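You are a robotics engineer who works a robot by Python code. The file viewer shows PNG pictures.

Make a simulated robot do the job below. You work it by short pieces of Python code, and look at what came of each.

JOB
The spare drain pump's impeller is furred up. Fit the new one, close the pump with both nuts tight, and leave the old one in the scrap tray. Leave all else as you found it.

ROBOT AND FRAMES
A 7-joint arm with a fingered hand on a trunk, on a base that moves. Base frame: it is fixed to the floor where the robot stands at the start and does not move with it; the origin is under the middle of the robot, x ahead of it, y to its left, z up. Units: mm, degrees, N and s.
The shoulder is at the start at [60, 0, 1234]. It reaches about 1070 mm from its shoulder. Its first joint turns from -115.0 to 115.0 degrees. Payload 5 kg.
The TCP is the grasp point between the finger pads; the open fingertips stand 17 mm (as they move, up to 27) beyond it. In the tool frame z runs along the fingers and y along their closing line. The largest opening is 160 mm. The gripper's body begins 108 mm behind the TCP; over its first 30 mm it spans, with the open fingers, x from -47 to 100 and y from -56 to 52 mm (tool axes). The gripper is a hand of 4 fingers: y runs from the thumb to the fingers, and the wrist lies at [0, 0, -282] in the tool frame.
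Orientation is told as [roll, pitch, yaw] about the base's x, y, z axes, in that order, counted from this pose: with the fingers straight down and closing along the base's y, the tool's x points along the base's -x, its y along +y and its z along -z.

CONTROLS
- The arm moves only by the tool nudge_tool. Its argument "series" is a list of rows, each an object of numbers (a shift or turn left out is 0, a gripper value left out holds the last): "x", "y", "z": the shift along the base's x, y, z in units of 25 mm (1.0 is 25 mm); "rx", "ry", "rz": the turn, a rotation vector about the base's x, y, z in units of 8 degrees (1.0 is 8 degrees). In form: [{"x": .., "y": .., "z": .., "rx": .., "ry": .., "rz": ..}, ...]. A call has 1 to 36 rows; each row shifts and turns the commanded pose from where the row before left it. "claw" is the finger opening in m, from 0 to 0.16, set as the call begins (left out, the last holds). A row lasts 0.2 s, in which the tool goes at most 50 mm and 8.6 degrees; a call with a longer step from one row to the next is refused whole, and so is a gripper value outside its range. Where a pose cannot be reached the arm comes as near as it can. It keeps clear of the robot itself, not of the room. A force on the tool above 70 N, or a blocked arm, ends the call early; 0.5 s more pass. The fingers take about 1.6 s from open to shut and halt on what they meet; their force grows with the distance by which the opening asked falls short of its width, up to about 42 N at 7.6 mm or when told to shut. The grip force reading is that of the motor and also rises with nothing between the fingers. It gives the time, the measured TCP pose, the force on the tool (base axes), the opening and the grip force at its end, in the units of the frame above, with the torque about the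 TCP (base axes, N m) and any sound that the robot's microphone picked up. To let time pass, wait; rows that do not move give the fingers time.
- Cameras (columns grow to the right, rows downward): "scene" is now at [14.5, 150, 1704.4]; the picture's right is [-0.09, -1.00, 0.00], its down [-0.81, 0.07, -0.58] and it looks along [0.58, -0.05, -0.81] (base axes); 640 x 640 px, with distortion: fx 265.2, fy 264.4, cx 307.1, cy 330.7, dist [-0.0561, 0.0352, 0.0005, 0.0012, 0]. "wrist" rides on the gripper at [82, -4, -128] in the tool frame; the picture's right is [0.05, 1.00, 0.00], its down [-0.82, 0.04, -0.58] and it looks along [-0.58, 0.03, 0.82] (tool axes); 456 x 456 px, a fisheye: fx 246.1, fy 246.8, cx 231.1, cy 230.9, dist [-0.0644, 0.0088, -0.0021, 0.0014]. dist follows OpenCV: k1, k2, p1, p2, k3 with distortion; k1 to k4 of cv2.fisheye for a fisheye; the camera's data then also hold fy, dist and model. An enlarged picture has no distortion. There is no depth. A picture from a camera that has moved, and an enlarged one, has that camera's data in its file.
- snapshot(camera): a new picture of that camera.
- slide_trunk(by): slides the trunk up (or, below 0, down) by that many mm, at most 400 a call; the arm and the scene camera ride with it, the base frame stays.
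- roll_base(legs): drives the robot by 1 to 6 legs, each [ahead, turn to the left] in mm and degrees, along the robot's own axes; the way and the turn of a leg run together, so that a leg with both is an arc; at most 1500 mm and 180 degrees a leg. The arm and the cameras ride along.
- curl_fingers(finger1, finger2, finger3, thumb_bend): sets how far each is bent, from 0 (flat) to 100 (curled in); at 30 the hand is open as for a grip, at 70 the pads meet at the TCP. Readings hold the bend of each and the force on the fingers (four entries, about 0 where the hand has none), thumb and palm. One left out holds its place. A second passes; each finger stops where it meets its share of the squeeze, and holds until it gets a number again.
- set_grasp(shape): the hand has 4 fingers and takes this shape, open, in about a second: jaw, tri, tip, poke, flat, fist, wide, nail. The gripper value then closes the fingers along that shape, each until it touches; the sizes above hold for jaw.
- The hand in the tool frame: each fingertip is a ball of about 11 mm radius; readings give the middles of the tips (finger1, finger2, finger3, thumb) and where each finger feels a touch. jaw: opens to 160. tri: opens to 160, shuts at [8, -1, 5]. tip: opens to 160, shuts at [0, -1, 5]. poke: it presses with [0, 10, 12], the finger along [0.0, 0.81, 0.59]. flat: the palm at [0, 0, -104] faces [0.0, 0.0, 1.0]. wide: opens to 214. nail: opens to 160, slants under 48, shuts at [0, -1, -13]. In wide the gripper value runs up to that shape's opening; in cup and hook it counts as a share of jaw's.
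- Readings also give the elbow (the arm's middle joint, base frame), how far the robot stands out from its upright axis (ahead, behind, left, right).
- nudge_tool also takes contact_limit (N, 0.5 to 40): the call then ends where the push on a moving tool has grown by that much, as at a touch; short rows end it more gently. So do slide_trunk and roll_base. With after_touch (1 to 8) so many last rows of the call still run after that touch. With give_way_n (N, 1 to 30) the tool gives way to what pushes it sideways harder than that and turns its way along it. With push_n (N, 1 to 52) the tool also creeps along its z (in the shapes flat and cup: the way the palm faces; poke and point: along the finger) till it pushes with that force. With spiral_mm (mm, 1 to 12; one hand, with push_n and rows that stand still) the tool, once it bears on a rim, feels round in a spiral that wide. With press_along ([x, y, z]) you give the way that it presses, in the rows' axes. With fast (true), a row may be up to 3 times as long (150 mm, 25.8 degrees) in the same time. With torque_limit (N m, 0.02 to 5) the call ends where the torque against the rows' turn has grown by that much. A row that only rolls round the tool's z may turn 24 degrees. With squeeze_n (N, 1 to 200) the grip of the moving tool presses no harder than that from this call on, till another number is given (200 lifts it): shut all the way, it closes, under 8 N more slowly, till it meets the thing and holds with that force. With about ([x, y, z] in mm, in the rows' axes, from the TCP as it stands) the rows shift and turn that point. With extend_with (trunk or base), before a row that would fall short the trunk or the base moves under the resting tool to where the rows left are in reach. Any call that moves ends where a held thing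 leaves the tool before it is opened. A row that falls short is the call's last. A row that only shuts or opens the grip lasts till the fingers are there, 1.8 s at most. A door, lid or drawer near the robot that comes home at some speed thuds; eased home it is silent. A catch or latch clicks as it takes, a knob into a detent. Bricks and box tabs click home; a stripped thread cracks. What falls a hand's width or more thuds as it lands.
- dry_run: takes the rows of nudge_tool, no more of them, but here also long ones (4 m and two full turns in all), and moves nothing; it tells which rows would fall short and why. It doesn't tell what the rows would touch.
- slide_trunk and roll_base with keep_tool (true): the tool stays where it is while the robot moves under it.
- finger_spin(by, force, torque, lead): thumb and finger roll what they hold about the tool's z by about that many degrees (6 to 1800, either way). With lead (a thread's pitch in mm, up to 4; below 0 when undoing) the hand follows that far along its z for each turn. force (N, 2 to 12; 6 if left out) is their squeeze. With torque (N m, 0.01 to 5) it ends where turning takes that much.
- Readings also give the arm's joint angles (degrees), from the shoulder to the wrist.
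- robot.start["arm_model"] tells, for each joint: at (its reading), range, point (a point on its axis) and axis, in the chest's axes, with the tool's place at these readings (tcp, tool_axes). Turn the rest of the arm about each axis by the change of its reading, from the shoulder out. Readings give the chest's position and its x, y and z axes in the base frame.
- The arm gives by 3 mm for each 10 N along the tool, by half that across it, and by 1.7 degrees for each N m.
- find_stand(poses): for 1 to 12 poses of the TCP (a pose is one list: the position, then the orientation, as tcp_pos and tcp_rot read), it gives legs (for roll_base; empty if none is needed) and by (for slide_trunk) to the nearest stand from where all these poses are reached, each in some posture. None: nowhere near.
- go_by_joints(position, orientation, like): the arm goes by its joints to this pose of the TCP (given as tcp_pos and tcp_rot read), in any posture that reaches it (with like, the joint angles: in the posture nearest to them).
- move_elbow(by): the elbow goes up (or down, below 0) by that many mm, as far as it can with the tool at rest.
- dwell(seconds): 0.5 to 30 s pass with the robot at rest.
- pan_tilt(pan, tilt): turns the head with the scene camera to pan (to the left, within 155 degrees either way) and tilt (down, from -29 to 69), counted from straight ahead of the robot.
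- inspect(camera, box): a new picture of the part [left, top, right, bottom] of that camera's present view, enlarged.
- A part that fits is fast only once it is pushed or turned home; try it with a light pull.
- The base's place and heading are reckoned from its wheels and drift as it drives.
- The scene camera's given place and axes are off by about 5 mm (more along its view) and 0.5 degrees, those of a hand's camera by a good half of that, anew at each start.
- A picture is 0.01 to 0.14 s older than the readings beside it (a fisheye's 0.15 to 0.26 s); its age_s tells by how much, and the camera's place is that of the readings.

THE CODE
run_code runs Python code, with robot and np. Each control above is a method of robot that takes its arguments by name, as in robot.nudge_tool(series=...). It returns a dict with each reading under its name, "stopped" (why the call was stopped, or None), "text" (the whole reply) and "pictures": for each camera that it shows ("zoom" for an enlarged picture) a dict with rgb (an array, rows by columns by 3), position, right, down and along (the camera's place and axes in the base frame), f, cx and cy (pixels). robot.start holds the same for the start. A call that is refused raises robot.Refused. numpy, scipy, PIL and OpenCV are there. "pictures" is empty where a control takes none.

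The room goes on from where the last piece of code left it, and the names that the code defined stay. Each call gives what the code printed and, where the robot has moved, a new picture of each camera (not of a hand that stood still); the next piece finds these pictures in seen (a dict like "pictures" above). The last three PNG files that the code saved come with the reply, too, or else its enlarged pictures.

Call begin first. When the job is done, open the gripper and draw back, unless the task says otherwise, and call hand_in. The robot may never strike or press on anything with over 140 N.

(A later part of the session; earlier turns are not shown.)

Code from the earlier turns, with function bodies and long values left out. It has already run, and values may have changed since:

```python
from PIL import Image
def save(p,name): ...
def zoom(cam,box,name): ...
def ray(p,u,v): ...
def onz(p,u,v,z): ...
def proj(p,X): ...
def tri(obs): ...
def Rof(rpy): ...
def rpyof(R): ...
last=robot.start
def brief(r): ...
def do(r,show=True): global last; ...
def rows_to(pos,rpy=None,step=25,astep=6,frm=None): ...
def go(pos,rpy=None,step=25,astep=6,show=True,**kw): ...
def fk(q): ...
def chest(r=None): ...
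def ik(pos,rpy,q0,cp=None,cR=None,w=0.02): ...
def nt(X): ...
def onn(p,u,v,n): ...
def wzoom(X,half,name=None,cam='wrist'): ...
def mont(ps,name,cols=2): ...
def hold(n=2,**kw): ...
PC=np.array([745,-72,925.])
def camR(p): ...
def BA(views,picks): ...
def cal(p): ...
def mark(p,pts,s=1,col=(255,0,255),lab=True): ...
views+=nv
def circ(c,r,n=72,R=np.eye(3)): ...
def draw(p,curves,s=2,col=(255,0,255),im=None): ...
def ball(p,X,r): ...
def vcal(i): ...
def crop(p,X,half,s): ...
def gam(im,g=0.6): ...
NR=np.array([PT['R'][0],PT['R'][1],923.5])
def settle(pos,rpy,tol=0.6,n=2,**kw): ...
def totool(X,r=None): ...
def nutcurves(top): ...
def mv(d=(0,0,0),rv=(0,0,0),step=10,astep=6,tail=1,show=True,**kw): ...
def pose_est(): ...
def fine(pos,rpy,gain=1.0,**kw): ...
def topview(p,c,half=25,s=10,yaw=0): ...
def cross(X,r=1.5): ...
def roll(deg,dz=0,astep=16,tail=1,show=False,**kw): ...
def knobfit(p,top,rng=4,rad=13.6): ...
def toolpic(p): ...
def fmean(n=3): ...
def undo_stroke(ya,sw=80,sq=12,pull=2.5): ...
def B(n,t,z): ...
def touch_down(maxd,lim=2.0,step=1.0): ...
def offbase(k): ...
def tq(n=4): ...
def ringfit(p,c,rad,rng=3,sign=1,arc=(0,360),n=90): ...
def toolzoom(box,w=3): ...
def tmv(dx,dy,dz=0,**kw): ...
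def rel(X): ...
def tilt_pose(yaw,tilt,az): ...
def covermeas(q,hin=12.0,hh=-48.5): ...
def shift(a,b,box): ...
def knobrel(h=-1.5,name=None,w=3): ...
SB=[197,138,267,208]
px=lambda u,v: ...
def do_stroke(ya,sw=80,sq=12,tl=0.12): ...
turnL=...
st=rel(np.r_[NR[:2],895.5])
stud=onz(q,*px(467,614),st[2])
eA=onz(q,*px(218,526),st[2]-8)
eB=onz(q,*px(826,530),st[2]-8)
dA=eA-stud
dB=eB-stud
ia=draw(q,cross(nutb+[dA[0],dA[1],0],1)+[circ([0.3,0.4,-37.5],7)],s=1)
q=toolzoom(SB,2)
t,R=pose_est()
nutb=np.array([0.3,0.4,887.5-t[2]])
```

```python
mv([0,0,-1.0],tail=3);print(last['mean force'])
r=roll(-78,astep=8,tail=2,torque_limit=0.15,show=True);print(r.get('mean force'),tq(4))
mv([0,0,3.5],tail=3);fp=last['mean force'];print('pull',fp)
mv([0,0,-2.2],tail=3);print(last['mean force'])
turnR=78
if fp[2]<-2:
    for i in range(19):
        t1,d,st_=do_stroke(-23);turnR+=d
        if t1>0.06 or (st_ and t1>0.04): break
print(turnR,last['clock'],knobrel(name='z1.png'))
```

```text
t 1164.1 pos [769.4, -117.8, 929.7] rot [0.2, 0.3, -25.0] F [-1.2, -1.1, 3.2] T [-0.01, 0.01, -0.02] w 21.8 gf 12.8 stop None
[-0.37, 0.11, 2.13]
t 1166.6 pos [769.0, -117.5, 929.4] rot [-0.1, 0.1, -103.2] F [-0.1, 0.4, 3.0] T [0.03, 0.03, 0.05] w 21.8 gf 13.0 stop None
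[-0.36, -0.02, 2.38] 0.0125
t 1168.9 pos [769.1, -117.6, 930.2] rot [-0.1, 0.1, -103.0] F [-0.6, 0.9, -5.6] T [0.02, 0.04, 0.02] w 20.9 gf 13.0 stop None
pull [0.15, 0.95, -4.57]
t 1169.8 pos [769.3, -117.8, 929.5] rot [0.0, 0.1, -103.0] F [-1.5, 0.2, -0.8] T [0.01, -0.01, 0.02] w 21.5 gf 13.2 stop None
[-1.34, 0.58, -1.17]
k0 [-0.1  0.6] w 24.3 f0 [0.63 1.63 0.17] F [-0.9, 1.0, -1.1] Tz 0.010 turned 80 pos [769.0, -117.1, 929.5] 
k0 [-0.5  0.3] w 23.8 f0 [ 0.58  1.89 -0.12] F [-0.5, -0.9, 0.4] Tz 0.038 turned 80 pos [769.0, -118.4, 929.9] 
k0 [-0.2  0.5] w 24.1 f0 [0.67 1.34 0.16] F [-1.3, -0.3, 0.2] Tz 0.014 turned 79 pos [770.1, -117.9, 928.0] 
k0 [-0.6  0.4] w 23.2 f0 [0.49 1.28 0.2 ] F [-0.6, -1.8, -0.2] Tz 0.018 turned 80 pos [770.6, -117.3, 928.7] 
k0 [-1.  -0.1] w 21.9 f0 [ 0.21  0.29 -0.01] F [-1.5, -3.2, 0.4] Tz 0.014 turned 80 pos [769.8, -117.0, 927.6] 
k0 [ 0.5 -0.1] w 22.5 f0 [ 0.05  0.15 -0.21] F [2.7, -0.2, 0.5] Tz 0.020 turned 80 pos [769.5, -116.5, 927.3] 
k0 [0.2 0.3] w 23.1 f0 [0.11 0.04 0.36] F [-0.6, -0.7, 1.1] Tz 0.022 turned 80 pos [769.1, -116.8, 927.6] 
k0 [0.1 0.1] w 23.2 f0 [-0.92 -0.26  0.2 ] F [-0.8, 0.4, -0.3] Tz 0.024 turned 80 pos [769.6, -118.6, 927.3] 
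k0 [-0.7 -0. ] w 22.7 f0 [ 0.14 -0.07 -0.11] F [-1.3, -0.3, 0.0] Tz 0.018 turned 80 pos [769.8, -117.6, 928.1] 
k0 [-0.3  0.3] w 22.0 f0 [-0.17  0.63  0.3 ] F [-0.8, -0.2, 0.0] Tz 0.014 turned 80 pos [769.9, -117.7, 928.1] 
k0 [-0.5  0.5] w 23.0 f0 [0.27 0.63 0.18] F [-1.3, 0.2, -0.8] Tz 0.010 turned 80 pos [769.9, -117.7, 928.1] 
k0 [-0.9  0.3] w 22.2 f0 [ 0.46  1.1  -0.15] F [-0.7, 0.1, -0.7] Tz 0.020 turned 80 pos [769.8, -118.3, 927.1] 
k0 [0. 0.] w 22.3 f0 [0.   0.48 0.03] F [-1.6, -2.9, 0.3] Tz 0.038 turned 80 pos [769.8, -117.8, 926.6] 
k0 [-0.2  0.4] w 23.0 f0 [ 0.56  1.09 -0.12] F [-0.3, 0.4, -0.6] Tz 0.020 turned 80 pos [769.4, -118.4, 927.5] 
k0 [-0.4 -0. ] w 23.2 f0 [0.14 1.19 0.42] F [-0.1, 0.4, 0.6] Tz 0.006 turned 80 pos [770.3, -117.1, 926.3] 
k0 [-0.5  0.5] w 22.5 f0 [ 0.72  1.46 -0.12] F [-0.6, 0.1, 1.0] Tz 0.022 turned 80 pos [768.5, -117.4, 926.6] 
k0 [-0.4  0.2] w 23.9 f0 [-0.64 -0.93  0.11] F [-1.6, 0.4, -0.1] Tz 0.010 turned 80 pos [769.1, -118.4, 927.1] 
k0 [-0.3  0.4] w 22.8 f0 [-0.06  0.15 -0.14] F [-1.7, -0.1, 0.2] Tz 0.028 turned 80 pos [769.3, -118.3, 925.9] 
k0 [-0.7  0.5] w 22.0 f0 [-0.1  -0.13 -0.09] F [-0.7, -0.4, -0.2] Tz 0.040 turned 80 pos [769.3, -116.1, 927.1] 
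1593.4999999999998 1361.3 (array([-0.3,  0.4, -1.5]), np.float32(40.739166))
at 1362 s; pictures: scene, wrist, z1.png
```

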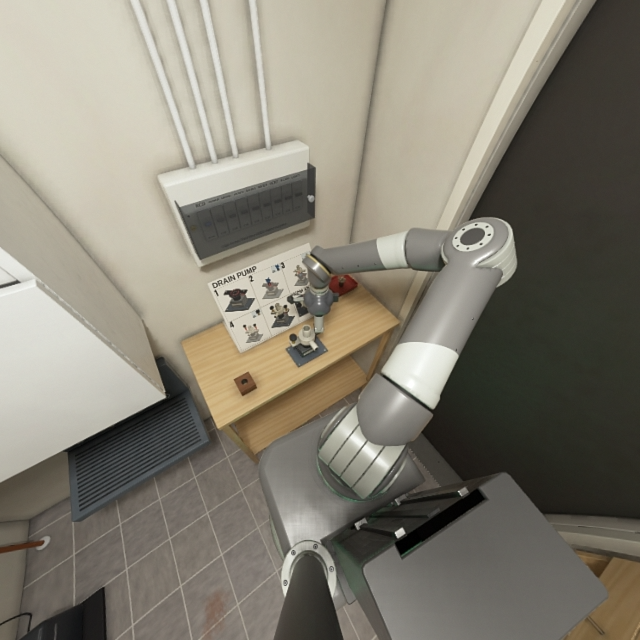

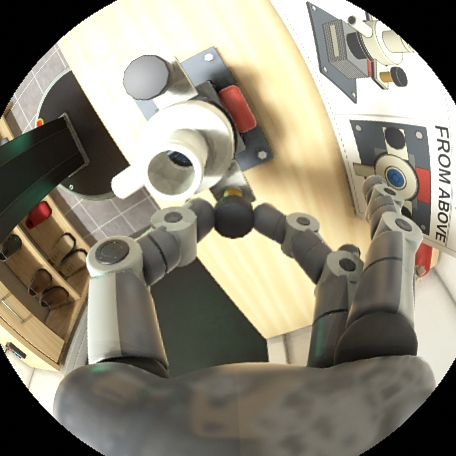

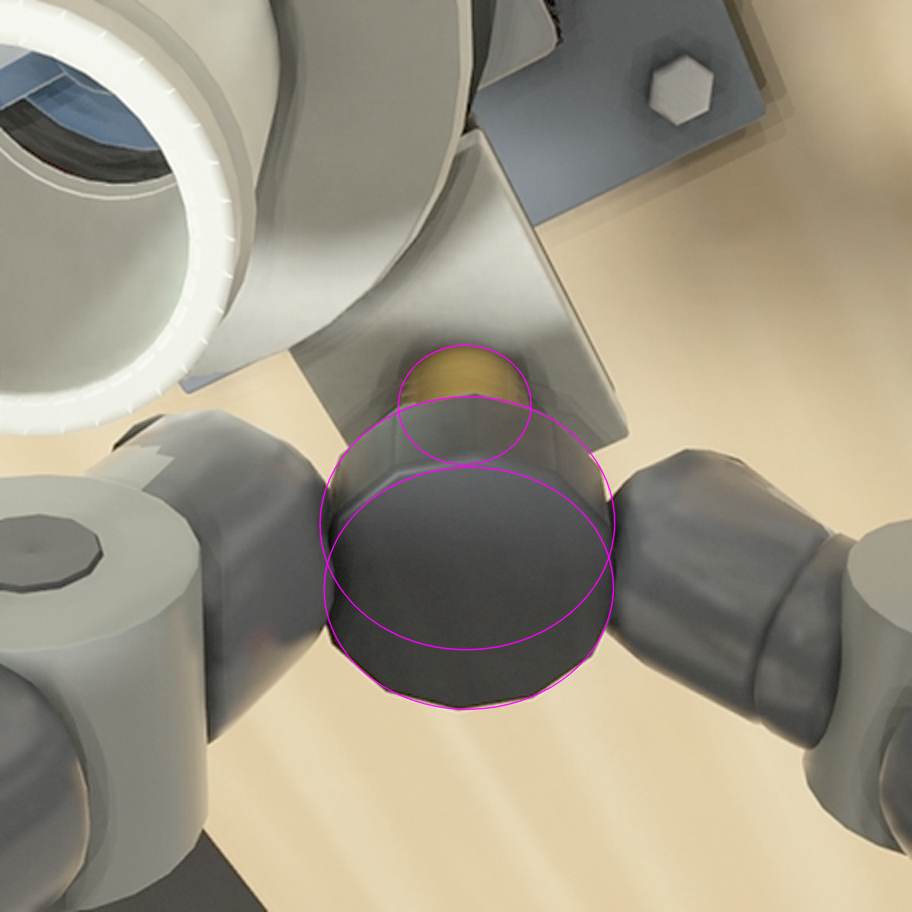

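```python
def regrip(ya,sq=25):
    do(robot.nudge_tool(series=[{}],claw=0.038),False)
    roll(ya-last['tcp_rot'][2],astep=20)
    k0,sc0=knobrel(w=2)
    dz=float(np.clip(k0[0]/0.66,-2,2)) if abs(k0[0])>0.7 else 0
    dy=float(np.clip(k0[1]+0.1,-1.5,1.5)) if abs(k0[1]+0.1)>0.5 else 0
    if sc0>15 and (dz or dy): tmv(0,dy,dz,show=False)
    do(robot.nudge_tool(series=[{}],claw=0.0,squeeze_n=sq),False);hold(2)
def creep(ya,turn,tmax,step=10,strokes=5,sq=25):
    for s_ in range(strokes):
        regrip(ya,sq);out=[]
        for i in range(int(80/step)):
            y0=last['tcp_rot'][2]
            r=roll(-step,astep=4,tail=0,torque_limit=max(tmax,0.12));st_=r['stopped'];t1=tq(5);turn+=y0-last['tcp_rot'][2]
            out.append(f"{turn:.0f}:{t1:.3f}{'!' if st_ else ''}")
            if 'sound' in r: print(r['sound'])
            if t1>tmax or (st_ and t1>0.6*tmax): print(out,last['contact_force'],last['tcp_pos']);return turn,t1
        print(out,last['contact_force'],last['tcp_pos'])
    return turn,t1
turnR,t1=creep(-23,turnR,0.09,strokes=4)
print(knobrel(name='z1.png'))
```

```text
['1603:0.020', '1613:0.012', '1623:0.018', '1633:0.018', '1643:0.014', '1653:0.018', '1663:0.030', '1673:0.010'] [-2.3, -1.9, -0.4] [769.9, -116.5, 925.1]
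['1683:0.032', '1693:0.010', '1703:0.034', '1713:0.026', '1723:0.016', '1733:0.016', '1743:0.020', '1753:0.006'] [-0.5, 0.9, 0.8] [770.0, -118.0, 925.5]
['1763:0.038', '1773:0.012', '1783:-0.004', '1792:0.022', '1802:0.032', '1812:0.032', '1822:0.052', '1832:0.058'] [-1.9, -0.6, -0.3] [770.0, -117.8, 925.4]
['1842:0.068', '1852:0.090', '1862:0.076', '1872:0.132'] [1.6, -0.6, 0.6] [768.4, -116.9, 924.7]
(array([-0. ,  0.1, -1.5]), np.float32(37.562668))
at 1458 s; pictures: scene, wrist, z1.png
```

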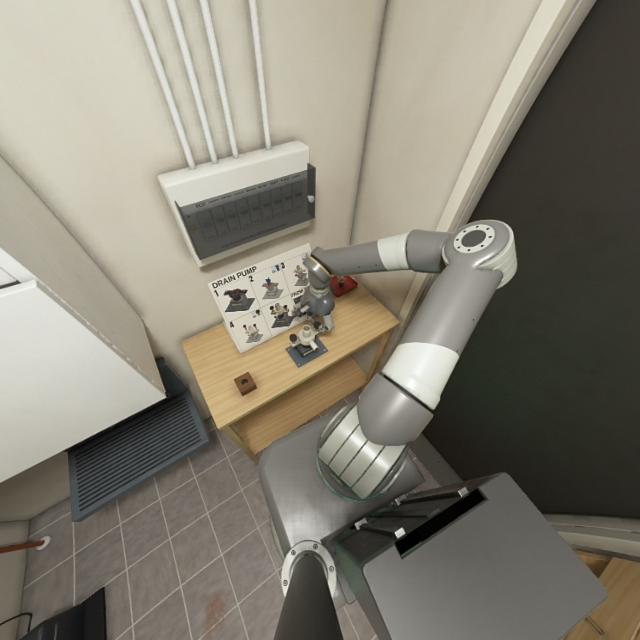

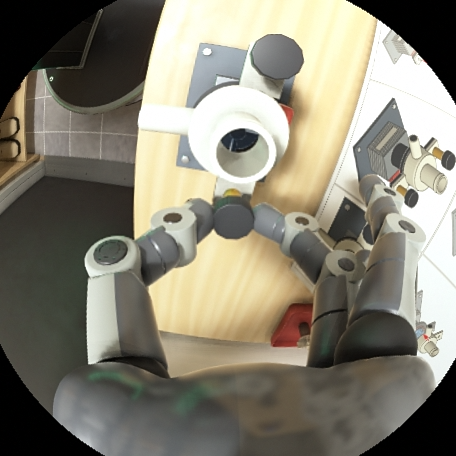

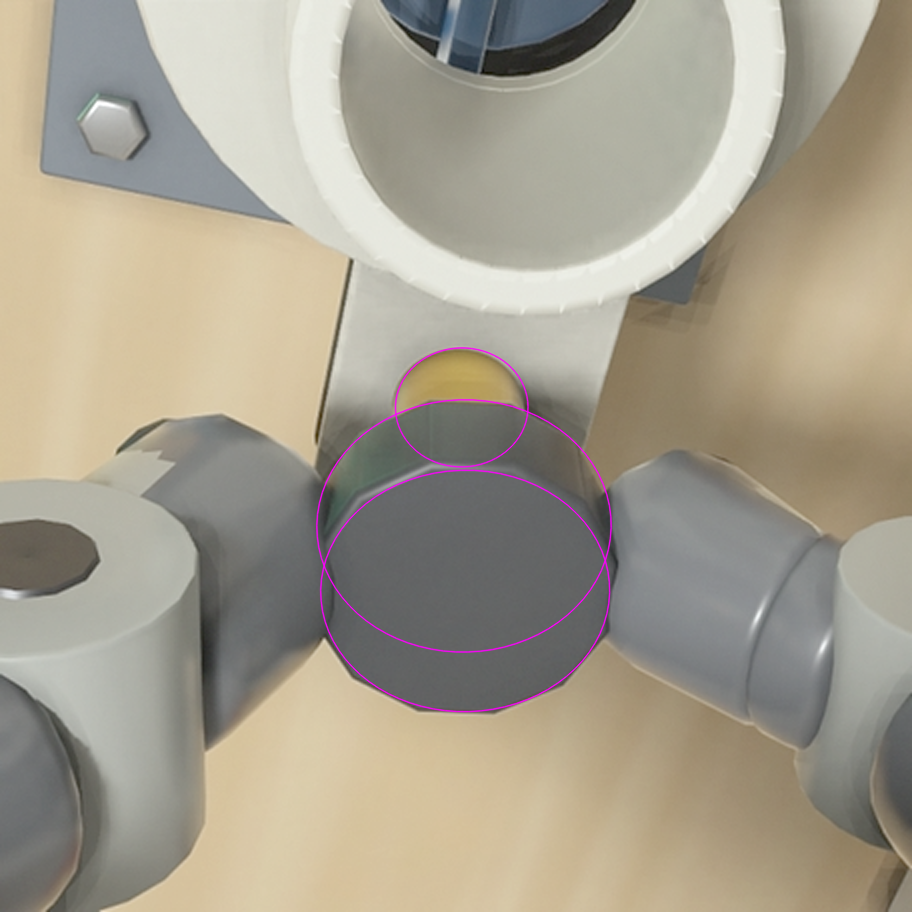

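```python
def to_nut(P,ya):
    hold(4,claw=0.046)
    mv([0,0,30],step=6,contact_limit=4,show=False);mv([0,0,40],step=15,show=False)
    go([P[0],P[1],995],[0,0,ya],step=15,show=False);hold(3)
    fine([P[0],P[1],950],[0,0,ya],step=8,contact_limit=3,show=False);hold(2)
    fine([P[0],P[1],925.3],[0,0,ya],step=5,contact_limit=3)
    k,sc=knobrel();t,R=pose_est();print(k,sc,t)
    d=np.array([P[0]-t[0],P[1]-t[1],0]);o=offbase(k)
    mv(0.5*(d+o),show=False)
    k,sc=knobrel();print(k,sc,pose_est()[0])
NL2=np.array([738.0,-17.7]);NR2=np.array([769.4,-117.4])
to_nut(NL2,-80)
turnL,t1=creep(-40,turnL,0.10,strokes=5)
print(knobrel(name='z1.png'))
```

```text
t 1470.0 pos [737.3, -16.7, 925.1] rot [0.2, 0.2, -79.9] F [0.3, -1.0, -0.1] T [0.01, 0.04, -0.01] w 46.9 gf 0.1 stop None
[ 2.2 -0.3 -1.5] 26.668264 [737.5  -16.53 925.34]
[ 1.2  0.2 -1.5] 25.882517 [738.09 -16.53 924.53]
['1605:0.026', '1615:0.024', '1625:0.020', '1635:0.048', '1645:0.012', '1655:0.010', '1665:0.026', '1675:0.016'] [-1.1, 1.5, 0.0] [738.3, -18.5, 924.0]
['1685:0.020', '1695:0.014', '1705:0.024', '1715:0.020', '1725:0.020', '1735:0.032', '1745:0.024', '1755:0.012'] [-1.6, -0.5, -3.9] [738.7, -19.2, 925.4]
['1765:0.024', '1775:0.030', '1784:0.018', '1795:0.024', '1805:0.030', '1814:0.052', '1824:0.040', '1834:0.054'] [-3.7, -0.1, -0.6] [738.5, -19.2, 925.2]
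['1844:0.062', '1854:0.088', '1864:0.106'] [-3.8, 0.6, 1.3] [738.3, -20.1, 925.0]
(array([ 0.1,  0.4, -1.5]), np.float32(16.273449))
at 1565 s; pictures: scene, wrist, z1.png
```

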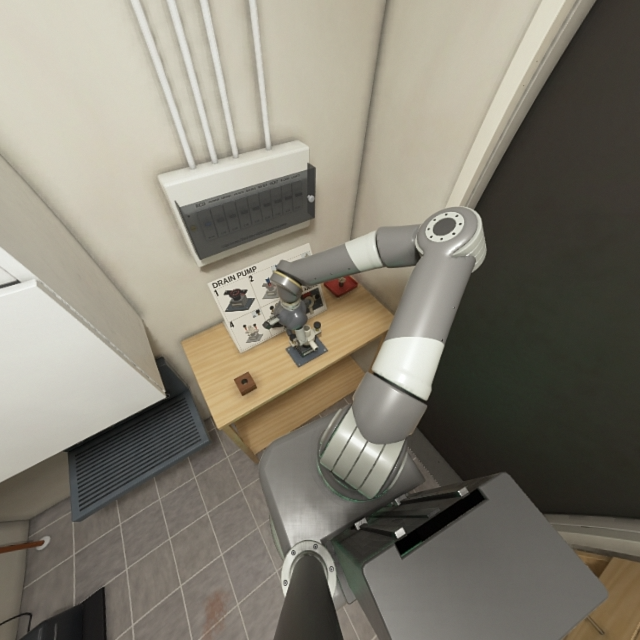

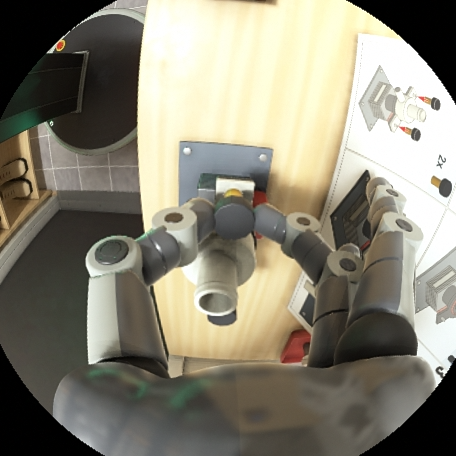

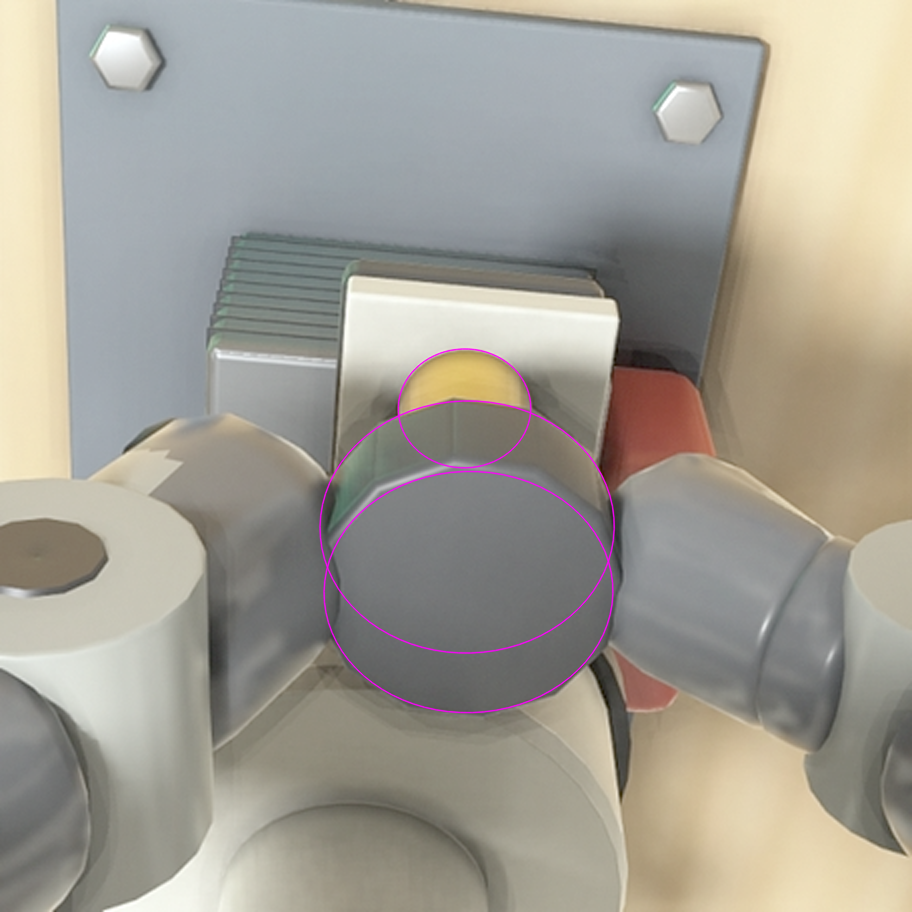

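```python
def creep2(ya,turn,tmax,step=6,strokes=2,sq=30):
    best=0
    for s_ in range(strokes):
        regrip(ya,sq);out=[]
        for i in range(int(80/step)):
            y0=last['tcp_rot'][2]
            r=roll(-step,astep=3,tail=0,torque_limit=0.3);st_=r['stopped']
            if 'sound' in r or 'sound' in r['text']: print('SOUND',r['text'][-200:])
            t1=tq(6);turn+=y0-last['tcp_rot'][2]
            out.append(f"{turn:.0f}:{t1:.3f}{'!' if st_ else ''}")
            if t1>tmax or st_ or (t1<best-0.05 and i>1): print(out,last['contact_force'],last['tcp_pos']);return turn,t1
            best=max(best,t1)
        print(out,last['contact_force'],last['tcp_pos'])
    return turn,t1
turnL,t1=creep2(-40,turnL,0.2,strokes=1)
print(knobrel(name='z1.png'))
```

```text
['1870:0.133', '1875:0.147', '1882:0.162', '1888:0.168', '1894:0.187', '1900:0.217'] [-2.0, -3.9, -0.2] [738.5, -20.3, 924.7]
(array([-0. ,  0.2, -1.5]), np.float32(21.742195))
at 1586 s; pictures: scene, wrist, z1.png
```

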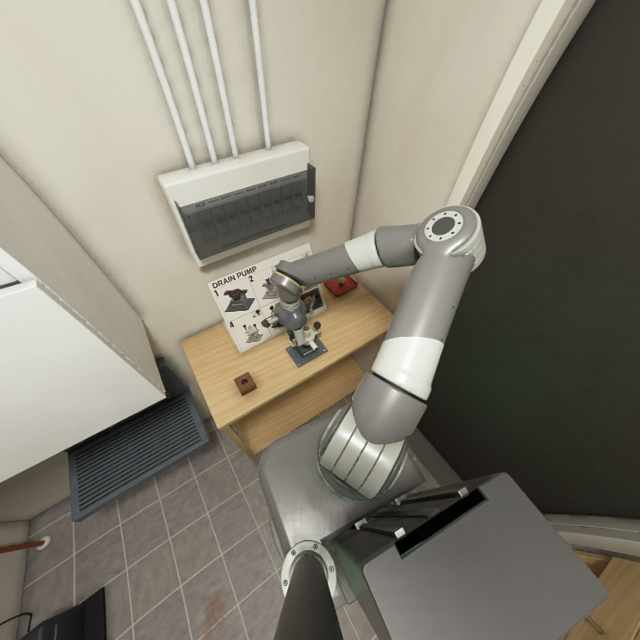

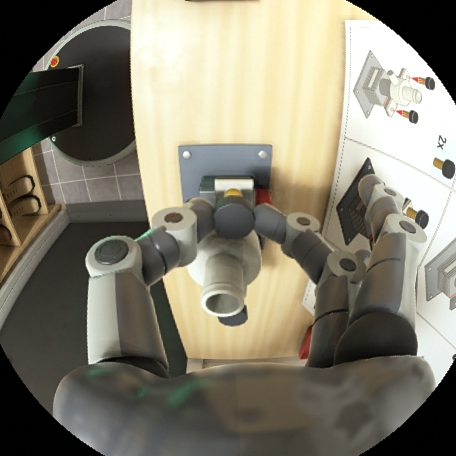

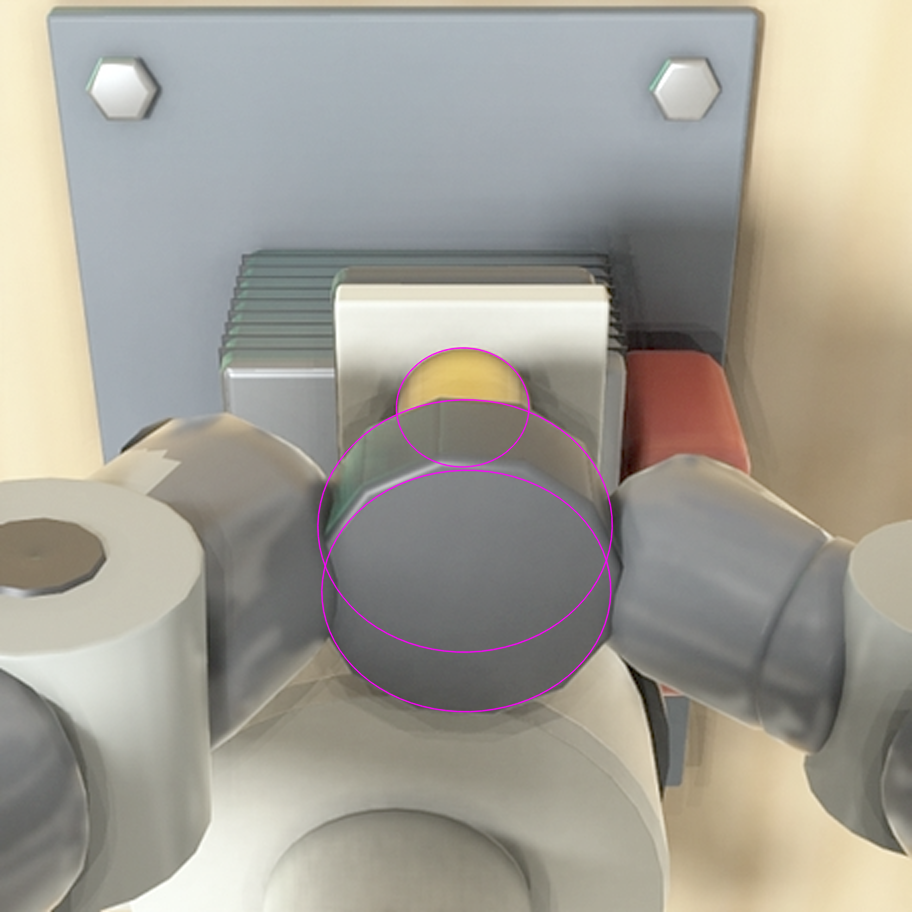

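```python
for i in range(4):
    y0=last['tcp_rot'][2]
    r=roll(-4,astep=2,tail=0,torque_limit=0.3);t1=tq(8);turnL+=y0-last['tcp_rot'][2];print(round(turnL),round(t1,3),r['stopped'],[k for k in r if 'sound' in k or 'heard' in k])
    if t1>0.255 or r['stopped']: break
kLend=toolzoom([172,146,292,266],1)
to_nut(NR2,-63)
turnR,t1=creep2(-23,turnR,0.25,step=5,strokes=1)
kRend=toolzoom([172,146,292,266],1)
mont([gam(kLend['rgb']),gam(kRend['rgb'])],'z1.png')
```

```text
1904 0.215 None []
1908 0.219 None []
1912 0.245 None []
1915 0.244 None []
t 1610.1 pos [769.9, -118.0, 925.3] rot [-0.1, 0.0, -63.1] F [0.2, 0.1, -1.0] T [0.02, 0.02, -0.04] w 46.5 gf 0.0 stop None
[-0.6  0.2 -1.5] 51.194824 [ 769.44 -117.73  925.49]
[-0.6  0.2 -1.5] 50.880405 [ 769.44 -117.73  925.49]
['1877:0.148', '1881:0.165', '1887:0.157', '1892:0.192', '1896:0.182', '1901:0.212', '1907:0.238', '1911:0.252'] [-0.4, 1.4, -0.3] [769.5, -118.3, 925.9]
at 1638 s; pictures: scene, wrist, z1.png
```

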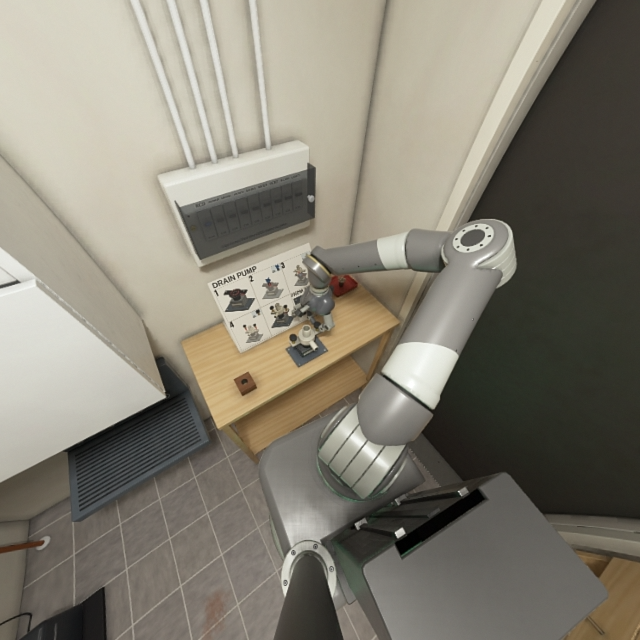

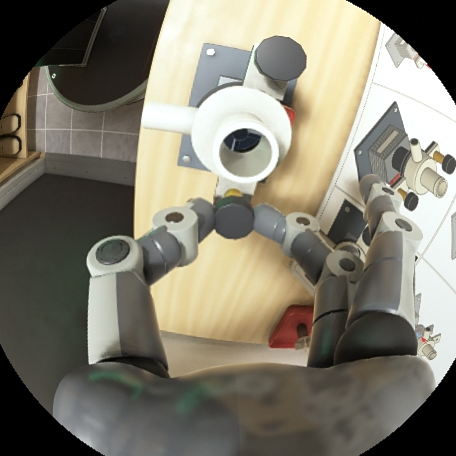

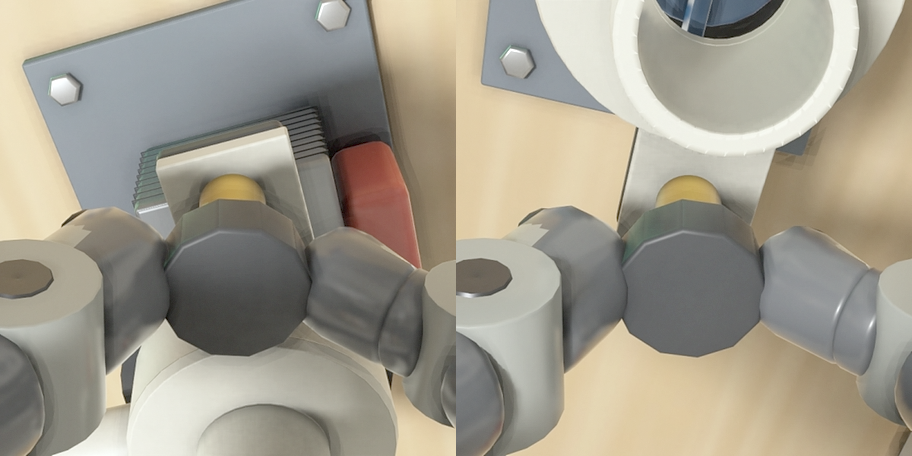

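```python
to_nut(NL2,-70)
regrip(-65,30)
for i in range(3):
    r=roll(-2.5,astep=2.5,tail=0,torque_limit=0.35);t1=tq(8);print(round(t1,3),r['stopped'])
    if t1>0.24: break
hold(4,claw=0.048)
mv([0,0,30],step=6,contact_limit=4);mv([0,0,50],step=15)
go([715,-80,1020],[0,-28,17],step=15,claw=0.11);hold(4)
f1=cal(wzoom(PC+[0,0,-30],80))
go([750,-69,1030],[0,26,17],step=15);hold(4)
f2=cal(wzoom(PC+[0,0,-30],80))
mont([views[8],f1,views[9],f2],'z1.png')
```

```text
t 1650.0 pos [738.4, -19.2, 925.2] rot [0.4, 0.1, -69.9] F [-0.1, 0.3, 0.6] T [0.0, 0.0, -0.02] w 44.5 gf 0.1 stop None
[-0.4  0.6 -1.5] 23.337187 [738.32 -18.18 925.49]
[-0.4  0.6 -1.5] 24.316236 [738.32 -18.19 925.49]
0.184 None
0.238 None
0.26 None
t 1669.4 pos [737.3, -18.5, 955.4] rot [0.0, 0.1, -72.6] F [-0.7, 0.4, -0.5] T [-0.02, 0.0, 0.01] w 49.3 gf 0.0 stop None
t 1670.7 pos [737.4, -17.0, 1005.4] rot [0.1, 0.1, -72.6] F [0.4, 0.8, -1.1] T [-0.01, 0.01, 0.0] w 49.3 gf 0.1 stop None
t 1674.2 pos [714.0, -81.0, 1020.8] rot [0.2, -28.3, 17.3] F [-0.2, 0.2, 0.3] T [0.03, -0.01, -0.01] w 105.2 gf 0.0 stop None
t 1678.4 pos [750.2, -69.5, 1030.5] rot [-0.1, 26.3, 17.0] F [-0.4, 0.0, 0.4] T [-0.01, 0.0, -0.02] w 105.2 gf 0.0 stop None
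at 1680 s; pictures: scene, wrist, z1.png
```

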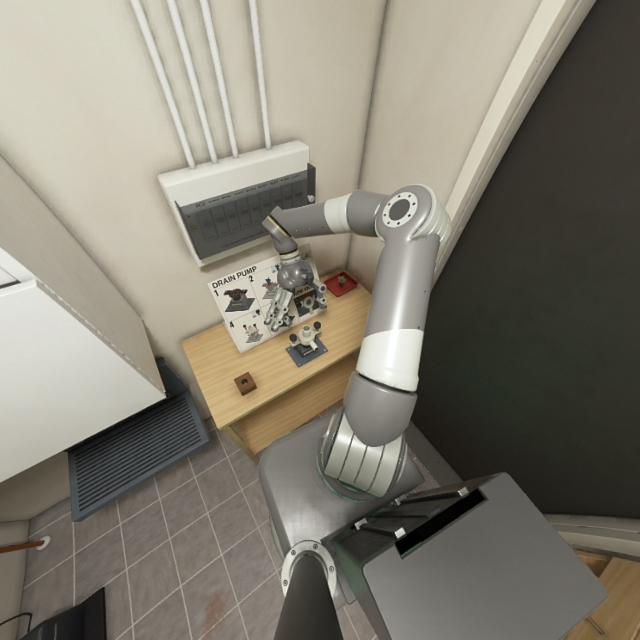

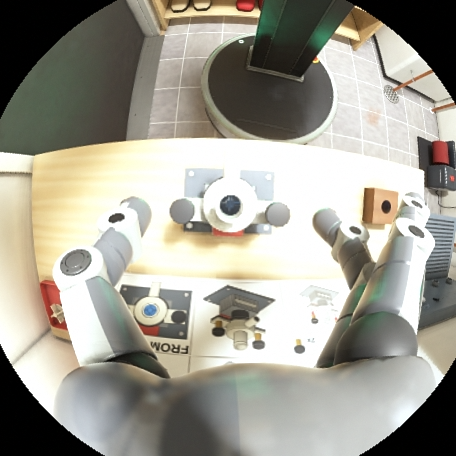

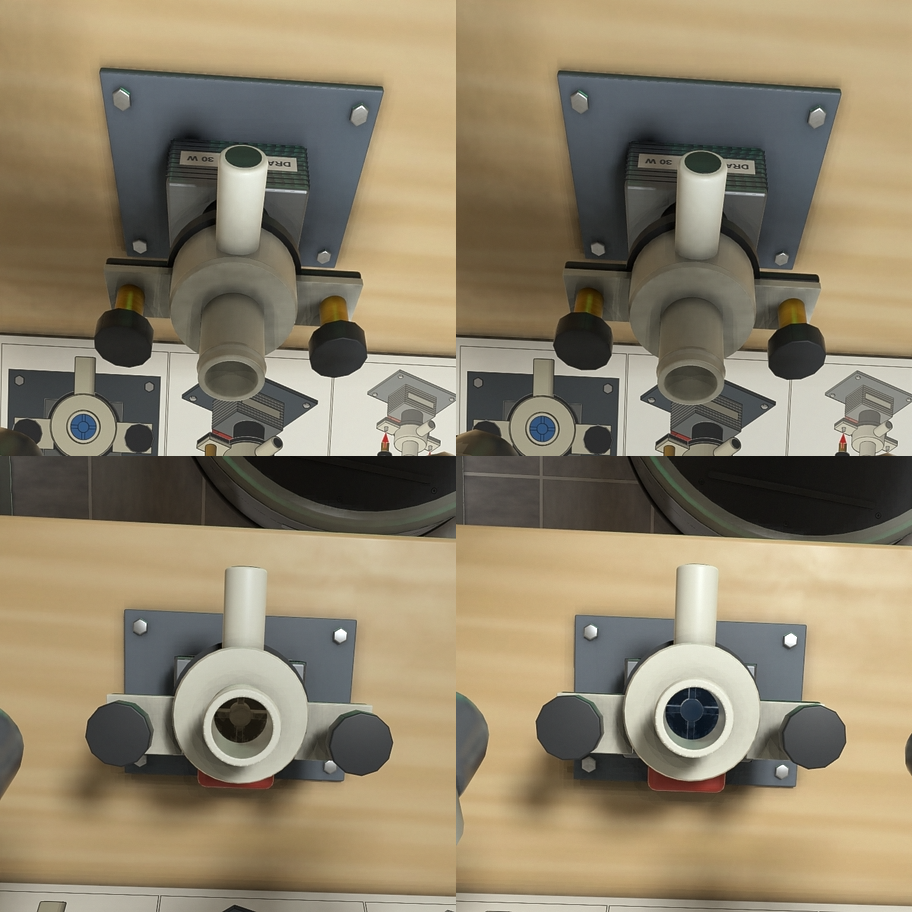

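```python
go([700,-85,1040],[0,0,17],step=15,astep=5)
go([590,-230,1100],[0,0,17],step=20,claw=0.16)
do(robot.set_grasp(shape='jaw'))
hold(4)
e1=wzoom(B(760,300,830),115,'z1.png',cam='scene')
e2=wzoom(B(910,615,820),24,'z2.png',cam='scene')
e3=wzoom(B(980,260,1250),90,'z3.png',cam='scene')
```

```text
t 1681.5 pos [699.7, -83.7, 1042.1] rot [-0.3, -0.3, 17.0] F [1.0, 0.2, 0.1] T [-0.03, -0.01, 0.01] w 105.2 gf 0.1 stop None
t 1684.2 pos [590.3, -230.1, 1098.9] rot [0.5, 0.2, 17.1] F [0.4, 0.2, 0.0] T [-0.05, -0.02, 0.01] w 159.6 gf 0.1 stop None
t 1685.1 pos [590.3, -230.4, 1098.8] rot [0.4, 0.2, 17.2] F [0.3, 0.2, -0.2] T [-0.02, 0.01, -0.01] w 159.7 gf 0.1 stop None
at 1686 s; pictures: scene, wrist, z1.png, z2.png, z3.png
```

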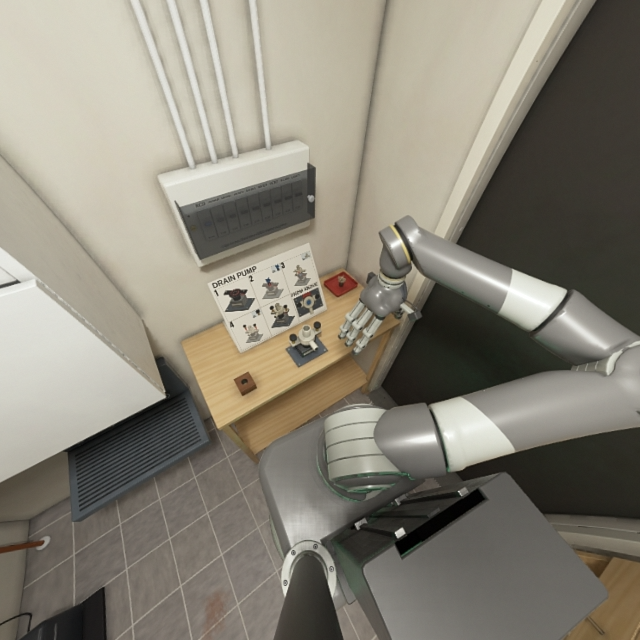

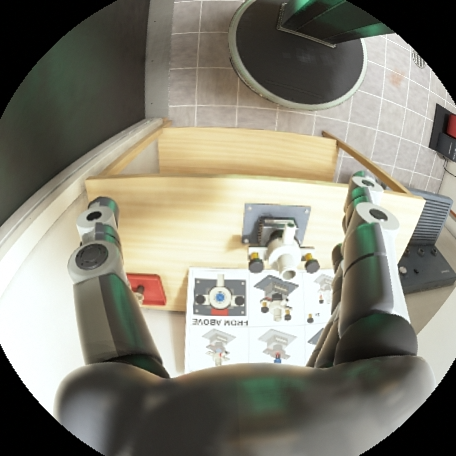

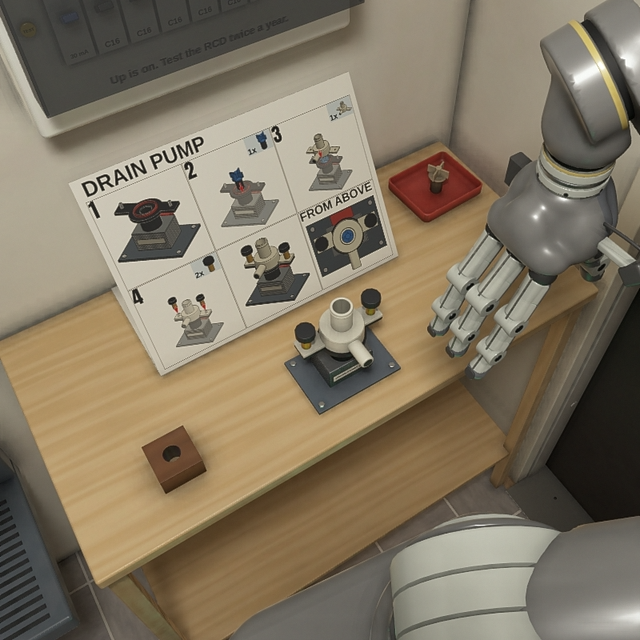

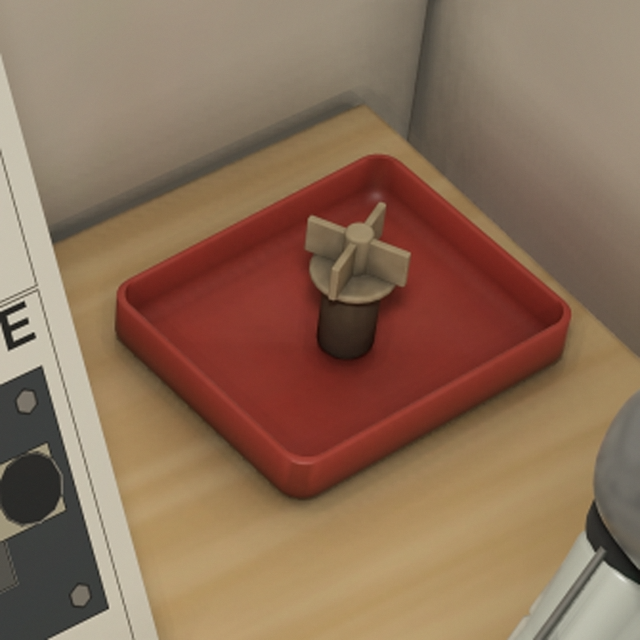

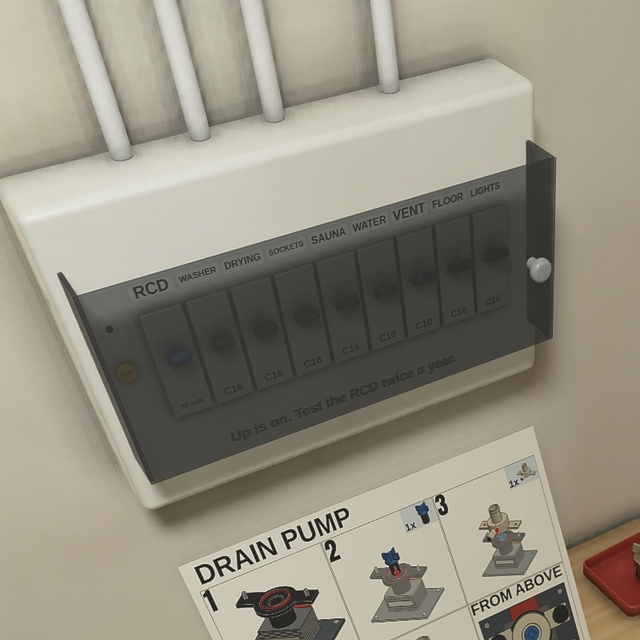

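Request:
hand_in()

```text
Handed in.
```

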